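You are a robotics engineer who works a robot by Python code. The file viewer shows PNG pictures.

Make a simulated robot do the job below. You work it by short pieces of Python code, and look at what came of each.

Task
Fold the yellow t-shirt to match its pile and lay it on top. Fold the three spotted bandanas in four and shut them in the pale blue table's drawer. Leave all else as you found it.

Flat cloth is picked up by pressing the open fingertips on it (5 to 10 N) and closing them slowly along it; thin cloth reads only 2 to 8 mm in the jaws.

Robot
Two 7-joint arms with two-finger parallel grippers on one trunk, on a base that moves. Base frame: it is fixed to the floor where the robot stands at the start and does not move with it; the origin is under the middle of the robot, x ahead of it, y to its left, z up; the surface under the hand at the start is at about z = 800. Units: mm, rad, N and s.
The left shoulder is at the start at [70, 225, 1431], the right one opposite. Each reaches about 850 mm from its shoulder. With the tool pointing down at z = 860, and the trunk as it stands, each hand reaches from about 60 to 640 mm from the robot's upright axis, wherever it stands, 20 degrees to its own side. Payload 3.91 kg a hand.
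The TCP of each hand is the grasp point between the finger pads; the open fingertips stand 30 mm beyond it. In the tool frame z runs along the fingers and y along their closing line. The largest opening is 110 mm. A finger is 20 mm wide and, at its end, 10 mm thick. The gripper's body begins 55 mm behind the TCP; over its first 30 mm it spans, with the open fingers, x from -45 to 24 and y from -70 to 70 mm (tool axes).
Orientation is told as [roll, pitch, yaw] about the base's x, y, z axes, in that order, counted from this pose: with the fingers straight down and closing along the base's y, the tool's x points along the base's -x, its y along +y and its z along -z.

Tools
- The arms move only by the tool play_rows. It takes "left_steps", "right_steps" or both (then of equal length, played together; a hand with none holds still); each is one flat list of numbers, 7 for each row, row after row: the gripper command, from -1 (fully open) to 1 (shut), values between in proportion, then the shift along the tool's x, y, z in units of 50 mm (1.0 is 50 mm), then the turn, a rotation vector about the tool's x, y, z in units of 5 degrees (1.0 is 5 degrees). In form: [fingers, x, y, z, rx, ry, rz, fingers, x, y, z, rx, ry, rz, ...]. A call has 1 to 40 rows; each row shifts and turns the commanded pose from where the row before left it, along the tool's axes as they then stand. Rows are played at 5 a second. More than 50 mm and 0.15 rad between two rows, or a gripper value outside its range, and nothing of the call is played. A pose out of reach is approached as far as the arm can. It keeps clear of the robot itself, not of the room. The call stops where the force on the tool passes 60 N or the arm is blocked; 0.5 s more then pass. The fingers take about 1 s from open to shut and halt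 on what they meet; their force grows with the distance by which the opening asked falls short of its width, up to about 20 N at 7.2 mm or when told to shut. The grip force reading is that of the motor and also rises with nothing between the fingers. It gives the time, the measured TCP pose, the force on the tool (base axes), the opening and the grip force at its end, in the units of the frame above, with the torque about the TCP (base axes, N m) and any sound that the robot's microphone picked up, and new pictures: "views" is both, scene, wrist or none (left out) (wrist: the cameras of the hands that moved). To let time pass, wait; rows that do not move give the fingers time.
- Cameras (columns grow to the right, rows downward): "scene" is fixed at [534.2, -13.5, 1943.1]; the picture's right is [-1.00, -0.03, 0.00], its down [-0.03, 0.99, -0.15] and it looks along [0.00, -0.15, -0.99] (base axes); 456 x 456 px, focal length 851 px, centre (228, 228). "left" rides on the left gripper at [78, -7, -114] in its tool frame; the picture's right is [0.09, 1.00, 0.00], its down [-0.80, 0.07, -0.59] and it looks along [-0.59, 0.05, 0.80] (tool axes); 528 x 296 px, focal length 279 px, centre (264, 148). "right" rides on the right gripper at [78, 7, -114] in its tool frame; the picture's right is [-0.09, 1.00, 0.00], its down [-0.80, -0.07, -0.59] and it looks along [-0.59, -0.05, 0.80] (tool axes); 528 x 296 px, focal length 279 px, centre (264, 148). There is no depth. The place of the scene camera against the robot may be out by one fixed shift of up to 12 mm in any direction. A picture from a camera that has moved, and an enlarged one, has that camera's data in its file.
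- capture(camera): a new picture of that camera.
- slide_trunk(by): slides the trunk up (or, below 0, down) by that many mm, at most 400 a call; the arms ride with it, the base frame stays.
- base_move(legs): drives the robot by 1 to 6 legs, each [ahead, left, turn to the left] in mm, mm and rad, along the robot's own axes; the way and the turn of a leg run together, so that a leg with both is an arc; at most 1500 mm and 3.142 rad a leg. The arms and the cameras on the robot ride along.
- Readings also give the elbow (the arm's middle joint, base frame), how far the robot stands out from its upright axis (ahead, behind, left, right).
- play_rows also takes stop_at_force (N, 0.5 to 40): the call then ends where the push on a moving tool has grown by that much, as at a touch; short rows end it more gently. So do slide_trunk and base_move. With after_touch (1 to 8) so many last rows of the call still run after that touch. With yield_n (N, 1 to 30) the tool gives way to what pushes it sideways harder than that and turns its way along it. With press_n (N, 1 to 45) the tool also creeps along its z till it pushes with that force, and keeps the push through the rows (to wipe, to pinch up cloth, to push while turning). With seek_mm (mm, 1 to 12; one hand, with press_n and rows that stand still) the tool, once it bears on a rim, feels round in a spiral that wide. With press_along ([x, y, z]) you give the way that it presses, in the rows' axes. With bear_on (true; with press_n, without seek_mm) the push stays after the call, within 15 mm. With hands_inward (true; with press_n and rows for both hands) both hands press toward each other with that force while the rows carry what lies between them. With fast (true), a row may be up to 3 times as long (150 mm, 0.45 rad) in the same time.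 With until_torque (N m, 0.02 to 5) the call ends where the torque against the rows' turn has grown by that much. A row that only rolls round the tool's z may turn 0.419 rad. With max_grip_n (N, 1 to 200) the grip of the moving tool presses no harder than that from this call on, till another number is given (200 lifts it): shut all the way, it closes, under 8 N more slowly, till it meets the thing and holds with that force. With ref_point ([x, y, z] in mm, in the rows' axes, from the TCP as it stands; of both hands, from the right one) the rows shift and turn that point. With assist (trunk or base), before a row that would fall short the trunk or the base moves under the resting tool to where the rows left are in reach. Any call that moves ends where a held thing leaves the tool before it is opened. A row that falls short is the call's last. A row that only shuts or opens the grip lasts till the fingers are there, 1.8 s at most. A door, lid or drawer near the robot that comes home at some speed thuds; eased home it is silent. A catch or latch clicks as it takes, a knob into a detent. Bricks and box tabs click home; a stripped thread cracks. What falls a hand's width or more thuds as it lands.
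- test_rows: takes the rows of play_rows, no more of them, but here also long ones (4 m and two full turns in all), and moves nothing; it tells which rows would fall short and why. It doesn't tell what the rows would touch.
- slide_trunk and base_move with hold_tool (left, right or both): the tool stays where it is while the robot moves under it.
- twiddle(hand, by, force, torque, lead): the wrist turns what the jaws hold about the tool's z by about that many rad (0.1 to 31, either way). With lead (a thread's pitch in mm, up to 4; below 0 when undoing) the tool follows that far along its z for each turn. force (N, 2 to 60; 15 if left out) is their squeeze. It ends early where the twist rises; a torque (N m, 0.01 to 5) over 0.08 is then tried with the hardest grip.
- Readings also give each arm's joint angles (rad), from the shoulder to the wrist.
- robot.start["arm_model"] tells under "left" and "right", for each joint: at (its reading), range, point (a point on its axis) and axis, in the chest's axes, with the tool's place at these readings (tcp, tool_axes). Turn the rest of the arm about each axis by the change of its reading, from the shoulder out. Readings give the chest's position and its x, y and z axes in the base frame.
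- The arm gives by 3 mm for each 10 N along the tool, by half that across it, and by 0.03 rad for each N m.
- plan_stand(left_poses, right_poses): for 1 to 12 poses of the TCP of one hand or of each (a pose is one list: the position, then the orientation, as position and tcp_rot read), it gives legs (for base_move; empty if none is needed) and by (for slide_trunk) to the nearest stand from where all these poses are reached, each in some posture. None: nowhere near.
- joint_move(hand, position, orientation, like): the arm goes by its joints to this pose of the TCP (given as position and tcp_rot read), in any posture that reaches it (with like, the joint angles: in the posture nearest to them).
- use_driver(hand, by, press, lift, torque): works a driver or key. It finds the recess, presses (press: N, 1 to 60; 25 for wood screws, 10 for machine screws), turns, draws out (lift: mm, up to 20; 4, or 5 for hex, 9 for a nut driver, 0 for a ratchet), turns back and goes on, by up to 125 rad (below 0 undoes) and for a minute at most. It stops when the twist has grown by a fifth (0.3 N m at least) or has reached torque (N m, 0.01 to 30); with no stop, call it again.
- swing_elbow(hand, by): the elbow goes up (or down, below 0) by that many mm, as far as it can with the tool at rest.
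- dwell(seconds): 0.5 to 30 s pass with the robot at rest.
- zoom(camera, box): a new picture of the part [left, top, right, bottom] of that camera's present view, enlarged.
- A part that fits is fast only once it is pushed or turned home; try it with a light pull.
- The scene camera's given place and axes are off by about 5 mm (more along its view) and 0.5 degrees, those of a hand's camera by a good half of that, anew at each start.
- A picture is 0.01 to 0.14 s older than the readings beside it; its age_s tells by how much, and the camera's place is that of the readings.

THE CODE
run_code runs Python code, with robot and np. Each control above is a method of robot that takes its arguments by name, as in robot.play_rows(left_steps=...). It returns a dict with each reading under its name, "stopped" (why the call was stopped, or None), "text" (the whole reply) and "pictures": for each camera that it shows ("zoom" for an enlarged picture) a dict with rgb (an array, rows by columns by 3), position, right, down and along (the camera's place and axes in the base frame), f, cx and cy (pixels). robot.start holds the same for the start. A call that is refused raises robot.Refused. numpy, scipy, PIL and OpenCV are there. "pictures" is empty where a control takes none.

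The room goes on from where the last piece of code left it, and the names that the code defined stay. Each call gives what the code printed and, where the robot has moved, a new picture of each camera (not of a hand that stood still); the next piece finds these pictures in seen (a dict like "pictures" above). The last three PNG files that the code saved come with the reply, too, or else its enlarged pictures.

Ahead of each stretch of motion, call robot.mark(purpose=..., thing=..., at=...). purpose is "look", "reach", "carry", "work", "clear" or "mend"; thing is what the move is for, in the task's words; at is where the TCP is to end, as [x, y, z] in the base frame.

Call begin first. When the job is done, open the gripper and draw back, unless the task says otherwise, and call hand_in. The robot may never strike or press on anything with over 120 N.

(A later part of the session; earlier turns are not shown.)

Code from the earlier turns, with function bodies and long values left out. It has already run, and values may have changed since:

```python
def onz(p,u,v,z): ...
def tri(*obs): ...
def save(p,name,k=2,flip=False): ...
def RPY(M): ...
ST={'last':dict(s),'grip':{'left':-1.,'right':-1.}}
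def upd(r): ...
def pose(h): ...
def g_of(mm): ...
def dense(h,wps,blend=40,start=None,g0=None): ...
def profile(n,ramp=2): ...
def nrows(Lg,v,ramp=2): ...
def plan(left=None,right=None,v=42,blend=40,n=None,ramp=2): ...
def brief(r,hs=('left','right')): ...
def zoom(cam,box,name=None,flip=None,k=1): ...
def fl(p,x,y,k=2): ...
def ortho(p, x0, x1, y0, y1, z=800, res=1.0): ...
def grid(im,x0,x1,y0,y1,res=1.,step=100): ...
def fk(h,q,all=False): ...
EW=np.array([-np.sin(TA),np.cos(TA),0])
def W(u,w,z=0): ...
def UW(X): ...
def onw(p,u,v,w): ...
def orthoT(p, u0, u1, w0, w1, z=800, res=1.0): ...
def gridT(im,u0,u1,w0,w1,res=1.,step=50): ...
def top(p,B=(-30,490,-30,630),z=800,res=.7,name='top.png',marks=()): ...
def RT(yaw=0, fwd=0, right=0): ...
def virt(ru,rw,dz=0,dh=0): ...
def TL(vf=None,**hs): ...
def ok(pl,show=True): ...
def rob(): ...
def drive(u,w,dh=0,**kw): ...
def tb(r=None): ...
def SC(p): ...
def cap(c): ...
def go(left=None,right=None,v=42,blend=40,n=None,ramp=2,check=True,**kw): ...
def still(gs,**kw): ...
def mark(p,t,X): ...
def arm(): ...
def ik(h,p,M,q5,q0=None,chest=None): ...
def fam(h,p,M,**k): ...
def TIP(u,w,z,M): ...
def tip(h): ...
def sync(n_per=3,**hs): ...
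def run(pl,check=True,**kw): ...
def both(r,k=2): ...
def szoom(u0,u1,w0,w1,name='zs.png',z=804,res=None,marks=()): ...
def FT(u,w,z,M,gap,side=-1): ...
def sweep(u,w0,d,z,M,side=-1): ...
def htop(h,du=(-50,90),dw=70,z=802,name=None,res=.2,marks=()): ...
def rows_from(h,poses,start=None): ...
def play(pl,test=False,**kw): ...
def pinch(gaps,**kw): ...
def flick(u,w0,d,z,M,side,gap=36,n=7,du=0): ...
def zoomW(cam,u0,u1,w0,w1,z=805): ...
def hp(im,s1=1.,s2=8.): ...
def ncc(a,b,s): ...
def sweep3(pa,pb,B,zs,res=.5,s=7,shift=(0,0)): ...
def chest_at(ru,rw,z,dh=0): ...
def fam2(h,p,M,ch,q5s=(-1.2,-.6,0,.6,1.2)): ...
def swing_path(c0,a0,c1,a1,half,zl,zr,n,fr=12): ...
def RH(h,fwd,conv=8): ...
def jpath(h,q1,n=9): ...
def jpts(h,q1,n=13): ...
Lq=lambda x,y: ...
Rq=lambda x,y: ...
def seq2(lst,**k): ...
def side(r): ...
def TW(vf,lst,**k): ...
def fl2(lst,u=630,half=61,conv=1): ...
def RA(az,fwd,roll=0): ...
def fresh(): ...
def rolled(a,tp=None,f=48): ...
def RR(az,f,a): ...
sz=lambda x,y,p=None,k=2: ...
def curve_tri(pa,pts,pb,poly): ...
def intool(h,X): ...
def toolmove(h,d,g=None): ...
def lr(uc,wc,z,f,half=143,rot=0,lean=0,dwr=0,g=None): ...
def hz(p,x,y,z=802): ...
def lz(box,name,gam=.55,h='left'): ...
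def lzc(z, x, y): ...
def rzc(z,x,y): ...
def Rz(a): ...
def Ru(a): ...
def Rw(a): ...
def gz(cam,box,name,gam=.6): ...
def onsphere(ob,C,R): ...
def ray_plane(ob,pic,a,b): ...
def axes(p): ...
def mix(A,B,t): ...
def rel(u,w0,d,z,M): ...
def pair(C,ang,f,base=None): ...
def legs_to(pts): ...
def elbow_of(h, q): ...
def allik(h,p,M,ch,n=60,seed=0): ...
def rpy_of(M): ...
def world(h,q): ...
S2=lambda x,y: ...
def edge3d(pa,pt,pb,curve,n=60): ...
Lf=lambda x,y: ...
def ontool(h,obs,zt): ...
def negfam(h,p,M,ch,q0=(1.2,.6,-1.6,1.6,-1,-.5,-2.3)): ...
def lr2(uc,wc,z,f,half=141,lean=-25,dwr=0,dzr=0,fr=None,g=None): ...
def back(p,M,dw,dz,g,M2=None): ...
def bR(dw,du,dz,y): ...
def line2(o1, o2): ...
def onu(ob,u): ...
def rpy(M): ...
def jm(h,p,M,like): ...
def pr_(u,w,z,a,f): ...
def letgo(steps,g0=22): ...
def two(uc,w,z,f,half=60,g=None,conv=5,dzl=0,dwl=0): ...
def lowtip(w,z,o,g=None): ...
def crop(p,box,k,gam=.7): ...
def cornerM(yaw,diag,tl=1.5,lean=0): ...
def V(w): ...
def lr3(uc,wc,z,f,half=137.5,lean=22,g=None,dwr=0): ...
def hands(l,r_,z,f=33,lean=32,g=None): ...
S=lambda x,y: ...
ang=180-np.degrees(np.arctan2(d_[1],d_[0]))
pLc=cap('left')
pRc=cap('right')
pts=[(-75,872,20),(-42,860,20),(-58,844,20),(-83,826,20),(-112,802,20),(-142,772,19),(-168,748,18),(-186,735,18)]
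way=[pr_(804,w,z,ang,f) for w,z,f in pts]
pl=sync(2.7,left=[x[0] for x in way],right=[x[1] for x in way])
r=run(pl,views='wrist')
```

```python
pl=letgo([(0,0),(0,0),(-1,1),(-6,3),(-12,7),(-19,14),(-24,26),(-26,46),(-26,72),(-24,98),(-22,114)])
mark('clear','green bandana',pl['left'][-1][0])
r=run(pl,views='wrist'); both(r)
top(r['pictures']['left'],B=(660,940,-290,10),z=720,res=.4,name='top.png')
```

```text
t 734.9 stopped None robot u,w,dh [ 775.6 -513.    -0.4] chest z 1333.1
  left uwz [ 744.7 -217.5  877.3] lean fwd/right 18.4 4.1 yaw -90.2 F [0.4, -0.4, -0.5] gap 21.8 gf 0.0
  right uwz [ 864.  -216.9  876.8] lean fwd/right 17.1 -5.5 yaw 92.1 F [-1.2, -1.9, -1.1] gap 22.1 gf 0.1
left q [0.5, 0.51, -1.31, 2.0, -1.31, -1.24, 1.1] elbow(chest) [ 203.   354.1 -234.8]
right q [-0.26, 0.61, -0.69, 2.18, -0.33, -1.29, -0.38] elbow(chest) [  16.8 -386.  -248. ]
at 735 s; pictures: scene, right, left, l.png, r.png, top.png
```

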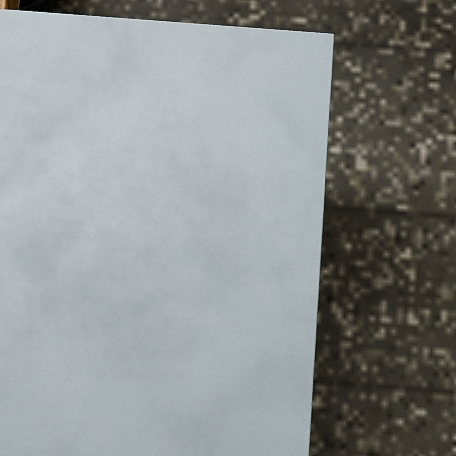

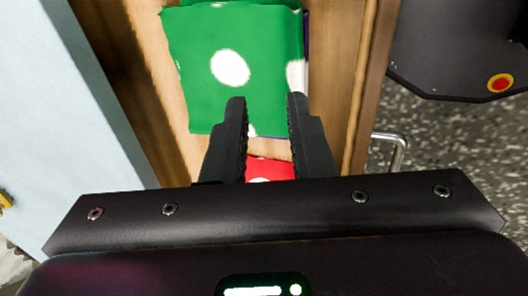

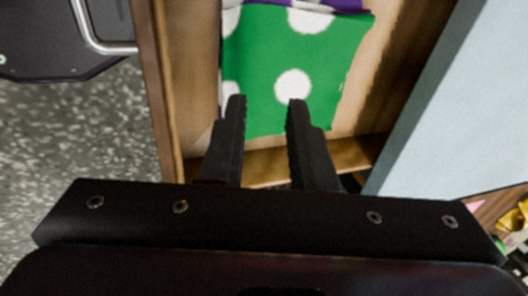

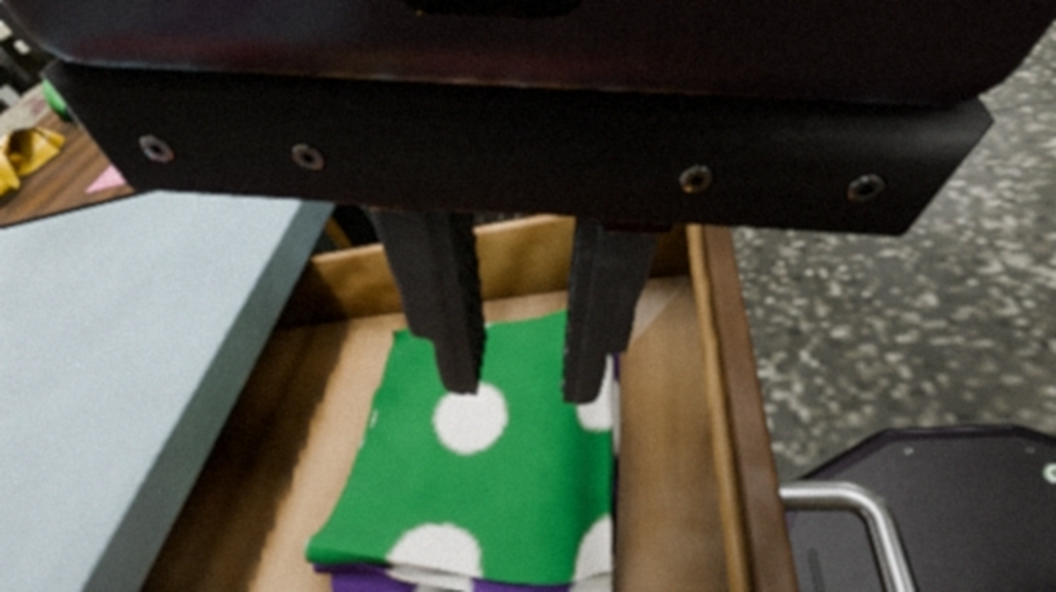

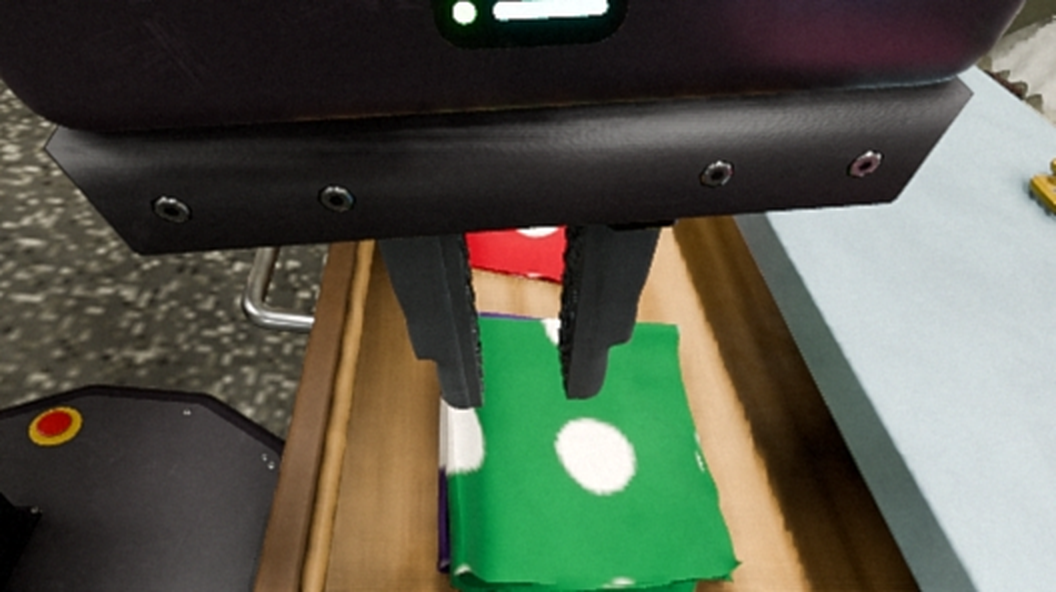

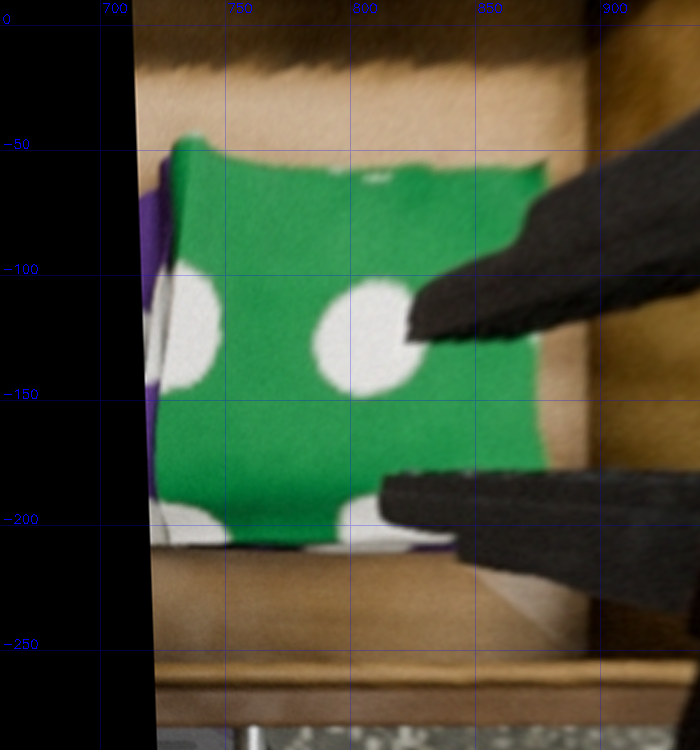

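```python
pLc=r['pictures']['left']; pRc=r['pictures']['right']
for nm,a,b in [('far left',(309,545),(677,326)),('spot',(470,417),(595,456)),('far right',(394,333),(741,562)),('ridge spot',(578,415),(484,445))]:
    X,e=tri(fl(pLc,*a),fl(pRc,*b)); print(nm,UW(X).round(1),np.round(e,1))
print('bar',[onw(*fl(pLc,*q),-313).round(1) for q in [(880,520),(900,585)]],[onw(*fl(pRc,*q),-313).round(1) for q in [(253,295),(265,255)]])
for (ru,rw) in [(775.6,-513),(800,-590)]:
  for f in (30,42):
    for w in (-322,-180,-52):
        print(rw,f,w,end=' '); fam2('left',W(690,w,737),RT(-90,f),chest_at(ru,rw,1333),q5s=(-.6,0,.6,1.2))
```

```text
far left [731.9 -60.4 736.7] [0.7 0.7]
spot [ 813.7 -121.   709.2] [1.2 1.2]
far right [873.8 -57.9 723.1] [0.2 0.2]
ridge spot [ 811.4 -185.7  708.4] [0.3 0.3]
bar [array([ 745.7, -313. ,  731. ]), array([ 722.7, -313. ,  732.2])] [array([ 750.4, -313. ,  735.5]), array([ 723.7, -313. ,  738.4])]
-513 30 -322    q5 -0.6: q1 0.93 q2 0.08 q4 1.72 q6 -1.29 q7 1.60 X | q5 0.0: q1 0.87 q2 0.25 q4 1.76 q6 -1.33 q7 0.94 | q5 0.6: q1 -0.79 q2 0.11 q4 1.72 q6 -0.38 q7 -1.54 | q5 1.2: q1 0.26 q2 0.48 q4 1.62 q6 -1.06 q7 -0.63 X
-513 30 -180    q5 -0.6: q1 1.28 q2 -0.30 q4 1.59 q6 -0.78 q7 2.03 X | q5 0.0: q1 0.80 q2 0.51 q4 1.63 q6 -1.05 q7 0.46 | q5 0.6: q1 -0.22 q2 0.35 q4 1.59 q6 -0.78 q7 -1.11 X | q5 1.2: q1 0.10 q2 0.34 q4 1.48 q6 -1.02 q7 -1.11 X
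-513 30 -52    q5 -0.6: q1 1.19 q2 0.09 q4 1.28 q6 -0.65 q7 1.29 X | q5 0.0: q1 0.38 q2 0.45 q4 1.35 q6 -0.88 q7 -0.28 | q5 0.6: q1 -0.11 q2 -0.26 q4 1.28 q6 -0.65 q7 -1.85 X | q5 1.2: q1 0.06 q2 -0.16 q4 1.18 q6 -0.91 q7 -1.85 X
-513 42 -322    q5 -0.6: q1 0.82 q2 0.03 q4 1.63 q6 -1.53 q7 1.64 X | q5 0.0: q1 0.85 q2 0.06 q4 1.66 q6 -1.53 q7 1.14 X | q5 0.6: q1 -0.82 q2 0.10 q4 1.63 q6 -0.07 q7 -1.50 | q5 1.2: q1 -0.16 q2 0.48 q4 1.52 q6 -0.58 q7 -0.93
-513 42 -180    q5 -0.6: q1 1.12 q2 -0.09 q4 1.54 q6 -1.14 q7 1.76 X | q5 0.0: q1 1.02 q2 0.20 q4 1.58 q6 -1.22 q7 0.96 | q5 0.6: q1 -0.43 q2 0.16 q4 1.54 q6 -0.38 q7 -1.38 | q5 1.2: q1 0.39 q2 0.39 q4 1.41 q6 -0.99 q7 -0.61 X
-513 42 -52    q5 -0.6: q1 1.22 q2 -0.49 q4 1.27 q6 -0.64 q7 2.22 X | q5 0.0: q1 0.98 q2 0.32 q4 1.33 q6 -0.93 q7 0.65 | q5 0.6: q1 0.10 q2 0.28 q4 1.27 q6 -0.64 q7 -0.92 X | q5 1.2: q1 0.29 q2 0.22 q4 1.16 q6 -0.90 q7 -0.92 X
-590 30 -322    q5 -0.6: q1 1.17 q2 -0.11 q4 1.71 q6 -1.03 q7 1.88 X | q5 0.0: q1 0.97 q2 0.39 q4 1.74 q6 -1.15 q7 0.82 | q5 0.6: q1 -0.50 q2 0.34 q4 1.71 q6 -0.63 q7 -1.27 | q5 1.2: q1 0.27 q2 0.51 q4 1.60 q6 -1.05 q7 -0.75 X
-590 30 -180    q5 -0.6: q1 1.27 q2 -0.01 q4 1.45 q6 -0.73 q7 1.60 X | q5 0.0: q1 0.54 q2 0.60 q4 1.51 q6 -0.90 q7 0.03 | q5 0.6: q1 -0.23 q2 0.03 q4 1.45 q6 -0.73 q7 -1.55 X | q5 1.2: q1 0.02 q2 0.12 q4 1.36 q6 -0.98 q7 -1.55 X
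-590 30 -52    q5 -0.6: q1 1.07 q2 0.21 q4 1.01 q6 -0.53 q7 0.83 X | q5 0.0: q1 0.29 q2 0.24 q4 1.11 q6 -0.78 q7 -0.75 | q5 0.6: q1 0.23 q2 -0.51 q4 1.01 q6 -0.53 q7 -2.32 X | q5 1.2: q1 0.30 q2 -0.42 q4 0.98 q6 -0.81 q7 -2.32 X
-590 42 -322    q5 -0.6: q1 1.03 q2 -0.02 q4 1.63 q6 -1.33 q7 1.76 X | q5 0.0: q1 1.01 q2 0.13 q4 1.67 q6 -1.36 q7 1.14 X | q5 0.6: q1 -0.62 q2 0.22 q4 1.63 q6 -0.27 q7 -1.38 | q5 1.2: q1 0.48 q2 0.46 q4 1.52 q6 -1.03 q7 -0.44 X
-590 42 -180    q5 -0.6: q1 1.19 q2 -0.60 q4 1.44 q6 -0.72 q7 2.47 X | q5 0.0: q1 1.09 q2 0.28 q4 1.48 q6 -1.03 q7 0.89 | q5 0.6: q1 0.16 q2 0.50 q4 1.43 q6 -0.72 q7 -0.68 X | q5 1.2: q1 0.39 q2 0.38 q4 1.31 q6 -0.96 q7 -0.68 X
-590 42 -52    q5 -0.6: q1 1.19 q2 -0.35 q4 1.03 q6 -0.53 q7 1.98 X | q5 0.0: q1 0.89 q2 0.36 q4 1.12 q6 -0.73 q7 0.41 | q5 0.6: q1 0.16 q2 0.07 q4 1.03 q6 -0.53 q7 -1.16 X | q5 1.2: q1 0.27 q2 0.07 q4 1.01 q6 -0.83 q7 -1.16 X
at 735 s; pictures: none, as the robot has not moved
```

```python
Mh=RT(-90,36); Hb=W(692,-312.5,727); g=g_of(28)
wl=[(*TIP(718,-285,835,RT(-90,26)),g),(Hb-72*Mh[:,2],Mh,g),(Hb-50*Mh[:,2],Mh,g)]
pl=plan(left=wl,v=30,blend=35); ok(pl)
full=plan(left=wl+[(Hb-18*Mh[:,2],Mh,g),(Hb-18*Mh[:,2]+272*EW,Mh,g)],v=30,blend=1); ok(full)
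```

```text
9 rows: every row is in reach
    20 rows: left hand would fall short: row 11 (row 11: joint 3 at its end (1 is at the shoulder); short by 17.0 mm and 0.0 rad; another posture of the arm reaches the last pose)
at 735 s; pictures: scene
```

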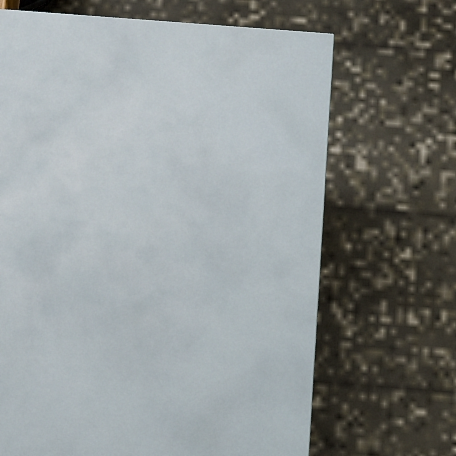

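```python
for f,cv,u in [(28,0,692),(32,15,692),(36,20,692),(30,12,680)]:
    Mh=RT(-90,f,cv); Hb=W(u,-312.5,727)
    wl=[(*TIP(718,-285,835,RT(-90,24,cv*.6+2)),g),(Hb-72*Mh[:,2],Mh,g),(Hb-50*Mh[:,2],Mh,g)]
    pl=plan(left=wl,v=30,blend=35)
    P=Hb-18*Mh[:,2]
    full={'left':pl['left']+[(Hb-d*Mh[:,2],Mh,g) for d in (40,29,18)]+[(P+d*EW,Mh,g) for d in np.linspace(0,272,24)[1:]]}
    print(f,cv,u,end=''); ok(full)
```

```text
28 0 692    35 rows: every row is in reach
32 15 692    35 rows: every row is in reach
36 20 692    36 rows: every row is in reach
30 12 680    36 rows: every row is in reach
at 735 s; pictures: scene
```

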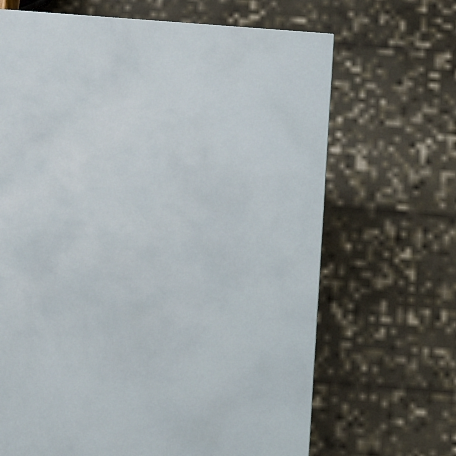

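```python
f,cv,u=36,20,692
Mh=RT(-90,f,cv); Hb=W(u,-312.5,727)
wl=[(*TIP(718,-285,835,RT(-90,24,cv*.6+2)),g),(Hb-72*Mh[:,2],Mh,g),(Hb-50*Mh[:,2],Mh,g)]
pl=plan(left=wl,v=30,blend=35)
mark('reach',"the pale blue table's drawer",wl[-1][0])
r=run(pl,views='wrist'); both(r)
```

```text
t 737.7 stopped None robot u,w,dh [ 775.6 -513.    -0.4] chest z 1333.8
  left uwz [ 675.2 -340.1  765. ] lean fwd/right 36.2 24.1 yaw -101.9 F [1.2, -0.7, 0.5] gap 28.8 gf 0.1
  right uwz [ 863.1 -216.7  877.3] lean fwd/right 17.2 -5.5 yaw 92.1 F [0.9, 0.3, -2.4] gap 22.1 gf 0.0
left q [0.43, 0.69, -2.33, 1.77, 1.09, -0.63, -0.38] elbow(chest) [ 156.6  403.9 -223.5]
right q [-0.26, 0.61, -0.7, 2.18, -0.33, -1.29, -0.38] elbow(chest) [  18.4 -386.5 -248.8]
at 738 s; pictures: scene, left, l.png
```

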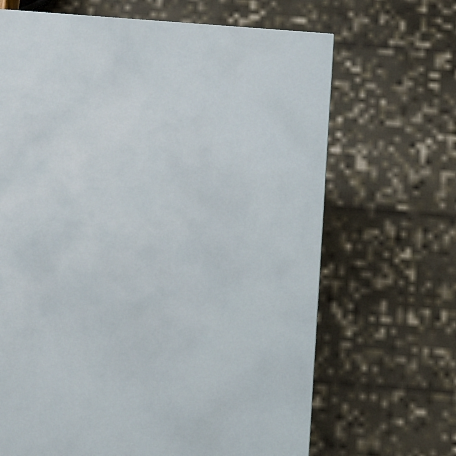

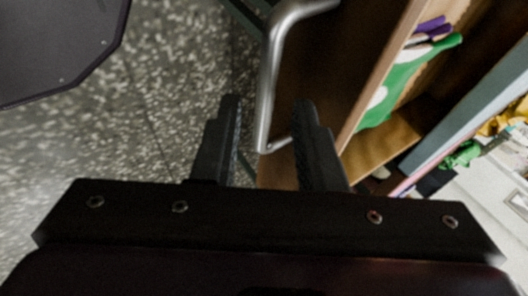

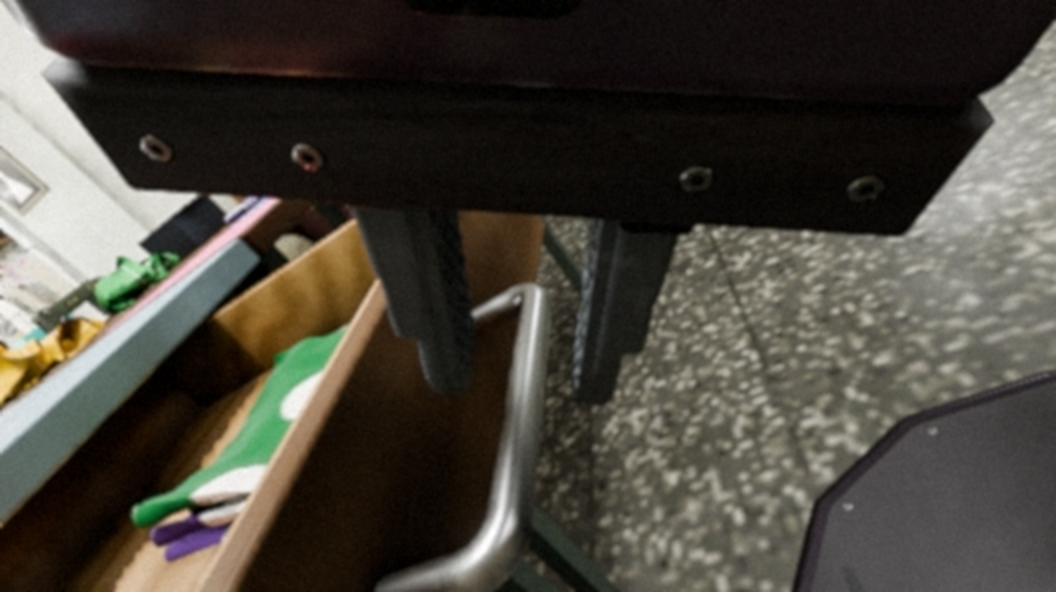

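```python
pLc=r['pictures']['left']
for q in [(533,300),(526,400),(510,510)]:
    X=onz(*fl(pLc,*q),727); print(UW(X).round(1),intool('left',X).round(1))
X=onz(*fl(pLc,526,400),727); dy=float(np.clip(intool('left',X)[1]-1.5,-3,3)); print(dy)
P=Hb-18*Mh[:,2]+dy*Mh[:,1]
mark('reach',"the pale blue table's drawer",P)
r=go(left=[(P,Mh,g_of(24))],n=4,stop_at_force=10,max_grip_n=200)
if r['stopped'] is None:
    r=still({'left':[1.,1.]},views='wrist'); both(r)
```

```text
[ 753.9 -309.3  727. ] [-57.5   2.3  42.7]
[ 693.5 -312.3  727. ] [-1.3  0.  20.5]
[ 652.9 -311.5  727. ] [37.1  0.7  7.1]
-1.4738984464224205
t 739.5 stopped None robot u,w,dh [ 775.6 -513.    -0.4] chest z 1334.3
  left uwz [ 685.3 -323.8  740. ] lean fwd/right 35.8 24.2 yaw -102.3 F [1.1, -0.8, 0.2] gap 22.8 gf 0.0
  right uwz [ 863.1 -216.7  877.2] lean fwd/right 17.2 -5.5 yaw 92.1 F [0.2, 0.4, -1.8] gap 22.1 gf 0.0
t 740.5 stopped None robot u,w,dh [ 775.6 -513.    -0.4] chest z 1334.3
  left uwz [ 685.3 -321.8  740.7] lean fwd/right 36.2 24.5 yaw -102.0 F [0.7, 2.0, 3.2] gap 11.8 gf 19.7
  right uwz [ 863.1 -216.6  877.1] lean fwd/right 17.2 -5.5 yaw 92.1 F [0.1, 0.3, -1.8] gap 22.1 gf 0.0
at 741 s; pictures: scene, left, l.png
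```

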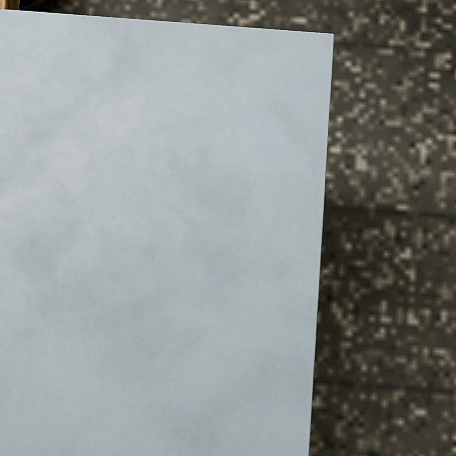

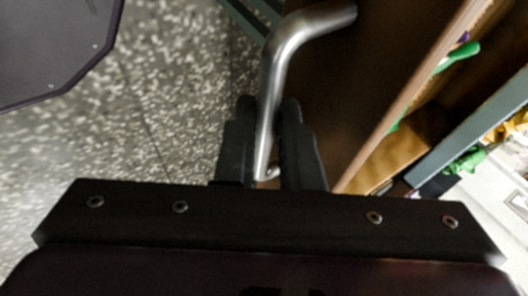

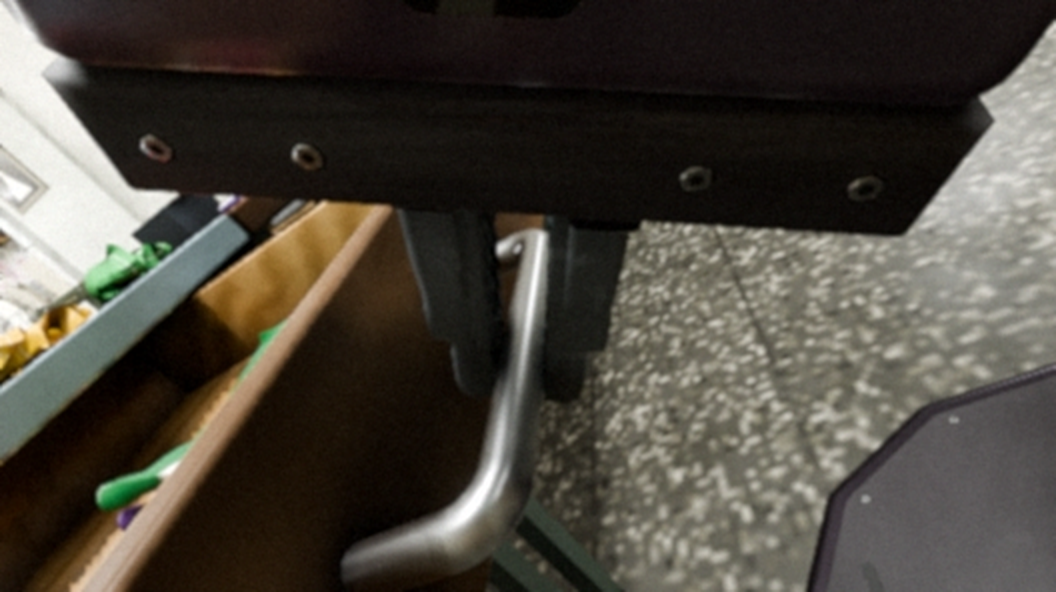

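```python
gz('left',[400,90,528,200],'Z.png',0.7)
p,M=pose('left')
ds=250*profile(26,3)
pl={'left':[(p+EW*d,M,1.) for d in ds]}; print(np.round(ds[:4],1),ds[-1]); ok(pl)
mark('work',"the pale blue table's drawer: shut it",p+270*EW)
r=run(pl,views='wrist',yield_n=8); both(r)
```

```text
[ 2.7  8.2 16.3 27.2] 250.0
    26 rows: every row is in reach
t 746.1 stopped None robot u,w,dh [ 775.6 -513.    -0.4] chest z 1334.3
  left uwz [684.7 -75.3 740.8] lean fwd/right 35.9 24.4 yaw -101.9 F [-2.8, -3.8, 4.3] gap 11.8 gf 19.8
  right uwz [ 862.8 -216.9  877.4] lean fwd/right 17.2 -5.5 yaw 92.1 F [0.5, 0.2, -0.6] gap 22.1 gf 0.0
left q [0.65, 0.66, -1.78, 1.44, 0.18, -0.44, 0.05] elbow(chest) [ 215.2  392.9 -200.8]
right q [-0.26, 0.61, -0.7, 2.18, -0.32, -1.28, -0.38] elbow(chest) [  18.4 -387.9 -248.5]
at 746 s; pictures: scene, left, Z.png, l.png
```

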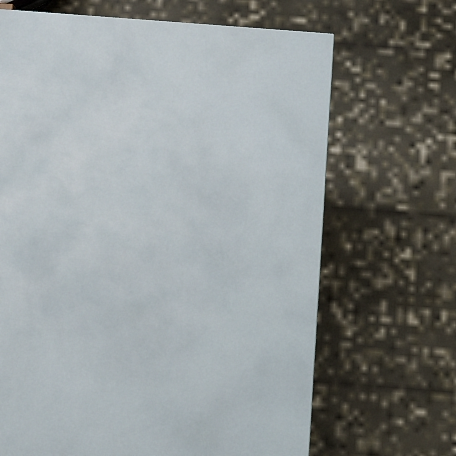

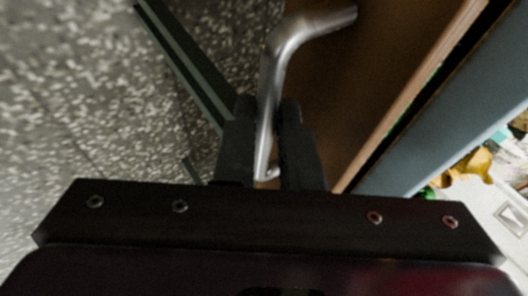

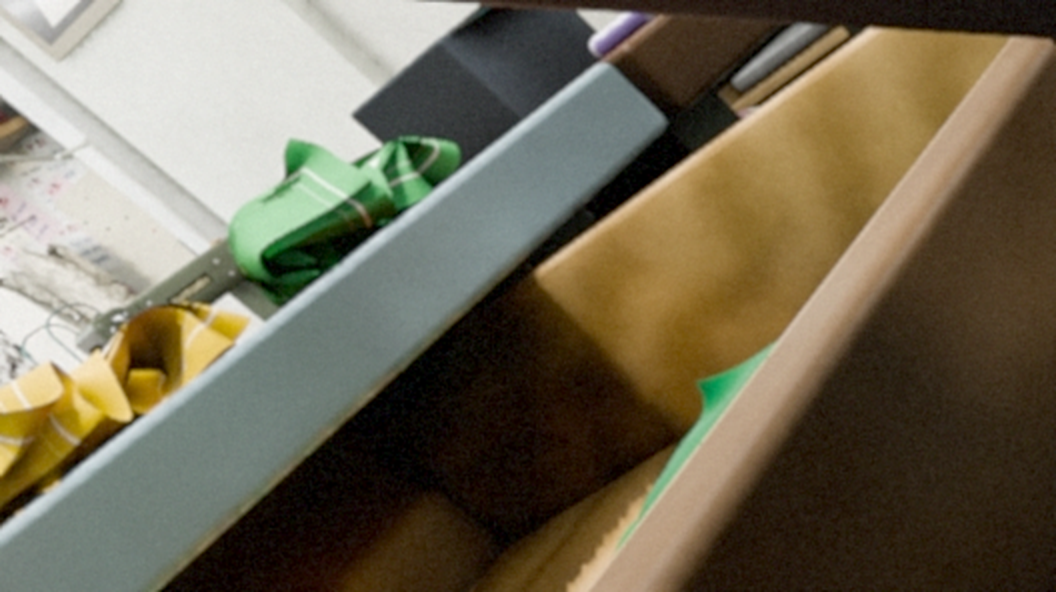

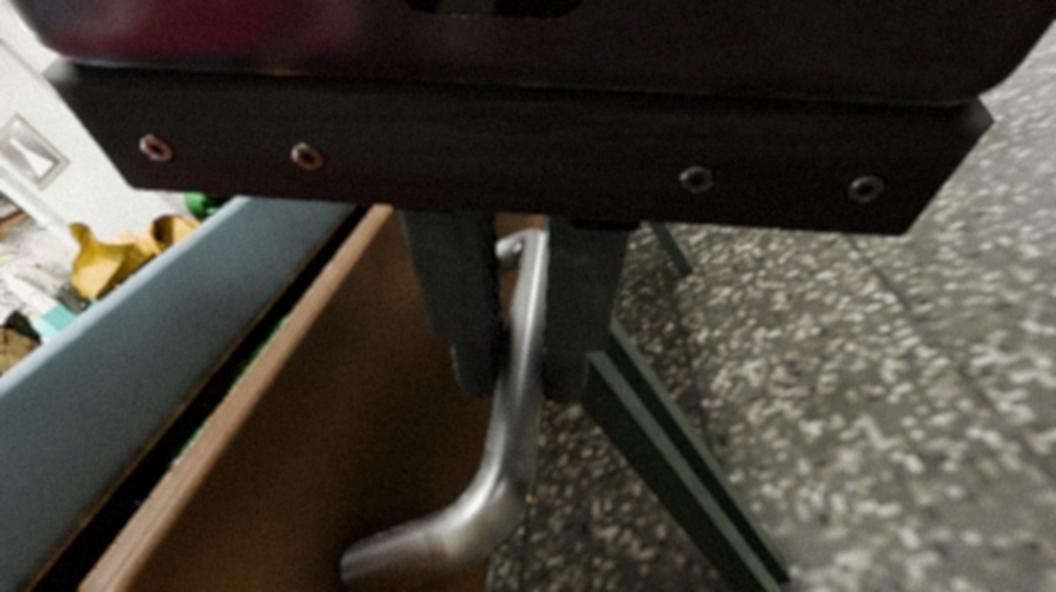

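```python
p,M=pose('left')
pl={'left':[(p+EW*d,M,1.) for d in [3,7,11,15,18,20.5,22.5,24,25.5,27,28.5,30,31.5]]}
mark('work',"the pale blue table's drawer: shut it",p+24*EW)
r=run(pl,views='wrist',stop_at_force=12); both(r); print(r['text'][-300:])
```

```text
t 749.0 stopped None robot u,w,dh [ 775.7 -513.2   -0.4] chest z 1334.3
  left uwz [684.9 -51.  740.2] lean fwd/right 35.3 24.3 yaw -101.9 F [-4.2, -15.0, 5.5] gap 12.0 gf 19.8
  right uwz [ 862.7 -217.7  877.4] lean fwd/right 17.2 -5.5 yaw 92.1 F [0.5, 0.1, -0.7] gap 22.1 gf 0.1
   heard: thud
left q [0.67, 0.62, -1.74, 1.38, 0.1, -0.4, 0.08] elbow(chest) [ 225.5  384.4 -201.1]
right q [-0.26, 0.61, -0.7, 2.17, -0.33, -1.28, -0.38] elbow(chest) [  20.  -386.8 -249.5]
z of: [3.665, -4.538]
trunk travel left (down, up): [-829.0, 111.0]
robot x, y, heading: [1148.7, -1019.3, 1.514]
stands out: [490.0, 260.0, 460.0, 460.0]
chest position: [1146.5, -1017.5, 1334.3]
chest axes: [[0.0581, 0.9983, 0.0001], [-0.9983, 0.0581, -0.0006], [-0.0006, -0.0001, 1.0]]
heard: thud
at 749 s; pictures: scene, left, l.png
```

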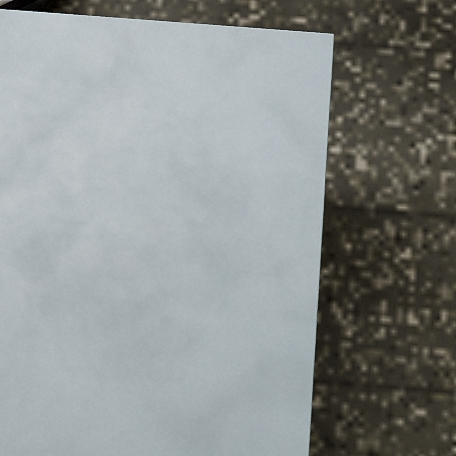

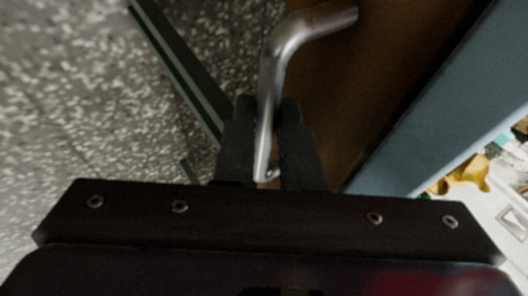

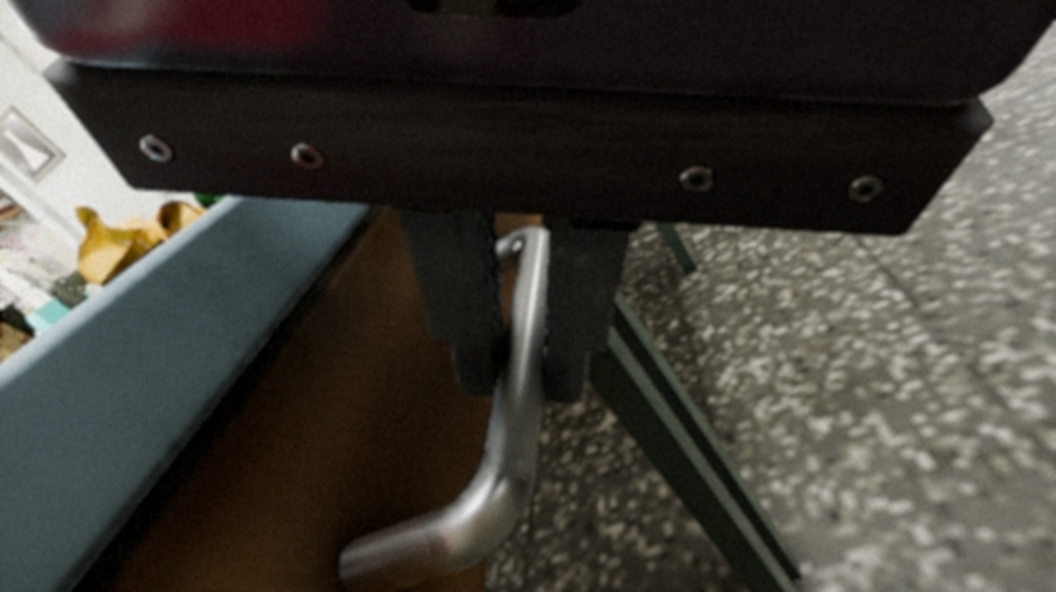

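```python
p,M=pose('left'); g=g_of(25)
# rows are shifts from the commanded pose, which stands about 6 mm beyond the measured one
def rows_rel(seq):
    out=[]; cur=np.zeros(3)
    for d,gg in seq:
        s=M.T@(np.array(d)-cur)/50.; cur=np.array(d); out+=[float(gg),*map(float,s),0.,0.,0.]
    return out
z=M[:,2]; b=-6.5*EW
seq=[(-3*EW,1.),(-5*EW,1.),(-5*EW,g),(b,g),(b-6*z,g),(b-18*z,g),(b-38*z,g),(b-62*z-4*EW,g),(b-88*z-14*EW+[0,0,10],g_of(35)),(b-108*z-26*EW+[0,0,28],g_of(45)),(b-120*z-34*EW+[0,0,44],g_of(55)),(b-124*z-37*EW+[0,0,52],g_of(60))]
st=rows_rel(seq); print(robot.test_rows(left_steps=st)['text'][:200])
mark('clear',"the pale blue table's drawer",p+seq[-1][0])
r=upd(robot.play_rows(left_steps=st,views='wrist')); ST['grip']['left']=seq[-1][1]; tb(r); both(r)
pRc=cap('right'); save(pRc,'r.png',2,True)
```

```text
every row is in reach
t 752.2 stopped None robot u,w,dh [ 775.6 -513.    -0.4] chest z 1333.8
  left uwz [ 643.2 -154.7  885.8] lean fwd/right 35.6 24.0 yaw -102.0 F [1.7, 0.6, -0.7] gap 59.5 gf 0.1
  right uwz [ 862.9 -216.6  877.2] lean fwd/right 17.2 -5.5 yaw 92.1 F [0.2, -0.6, -0.6] gap 22.1 gf 0.1
at 752 s; pictures: scene, left, l.png, r.png
```

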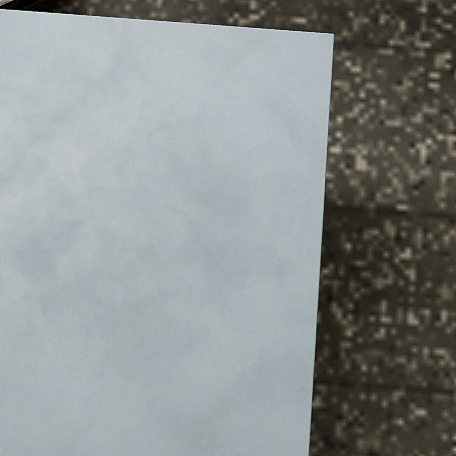

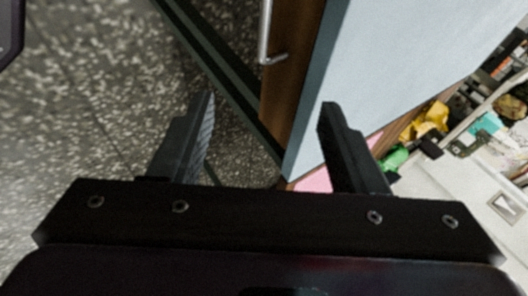

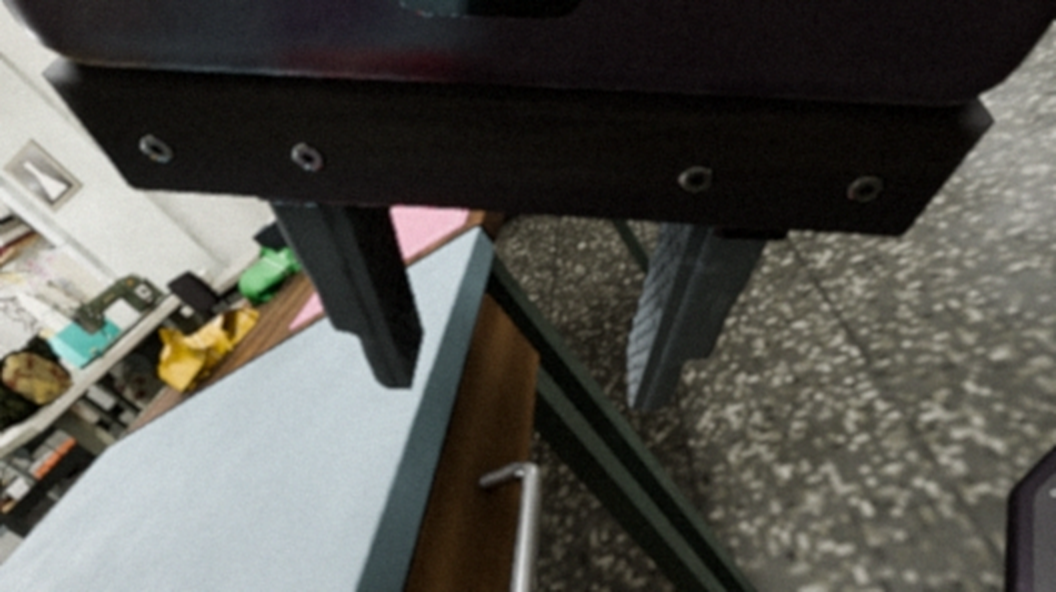

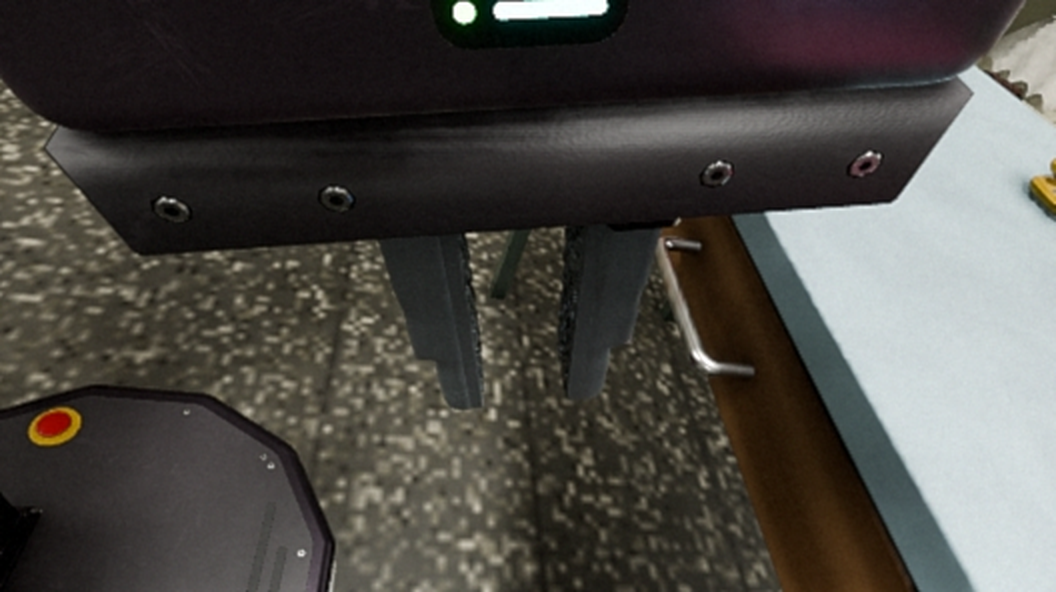

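```python
pLc=r['pictures']['left']
X,e=tri(fl(pLc,483,484),fl(pRc,753,371)); print('handle root',UW(X).round(1),np.round(e,1))
mark('clear','the finished table',pose('right')[0])
r=still({'right':[g_of(60)]})
gz('right',[0,150,130,230],'R.png',0.8);
```

```text
handle root [755.1  -6.6 730.1] [0.8 0.8]
t 753.1 stopped None robot u,w,dh [ 775.6 -513.    -0.4] chest z 1333.8
  left uwz [ 643.4 -154.4  885.3] lean fwd/right 35.6 24.2 yaw -102.1 F [1.7, 0.6, -1.0] gap 59.5 gf 0.1
  right uwz [ 862.6 -216.5  876.9] lean fwd/right 17.1 -5.5 yaw 92.1 F [-0.1, 0.0, -0.2] gap 60.0 gf 0.0
at 753 s; pictures: scene, right, R.png
```

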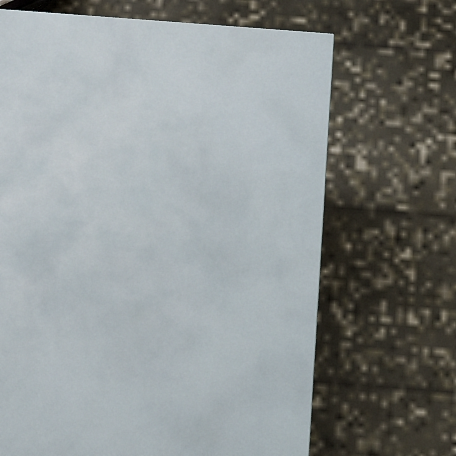

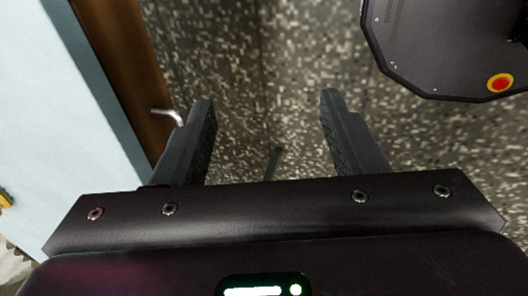

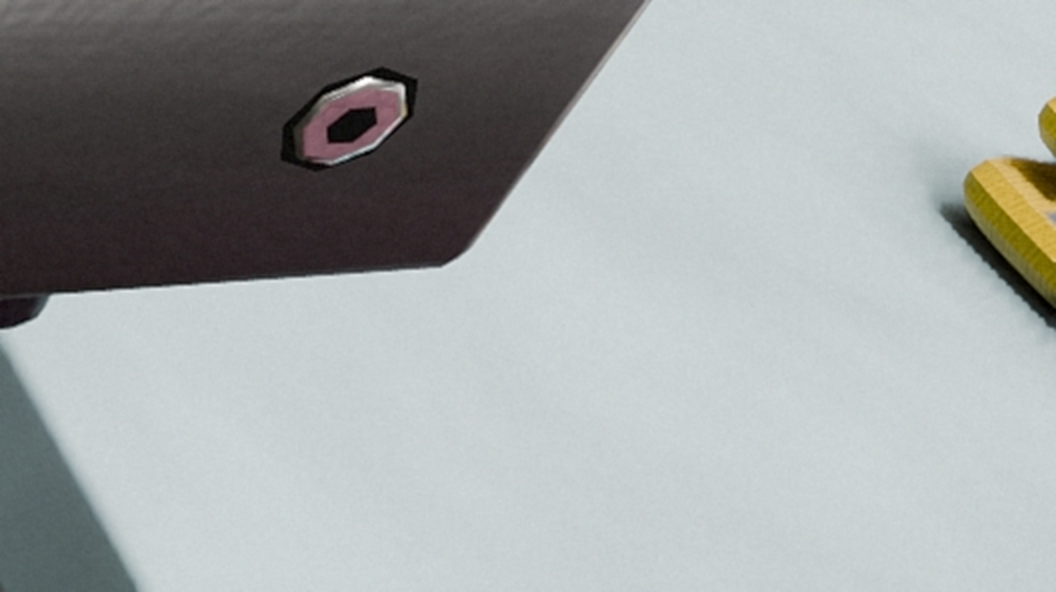

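Request:
hand_in()

```text
Handed in.
```

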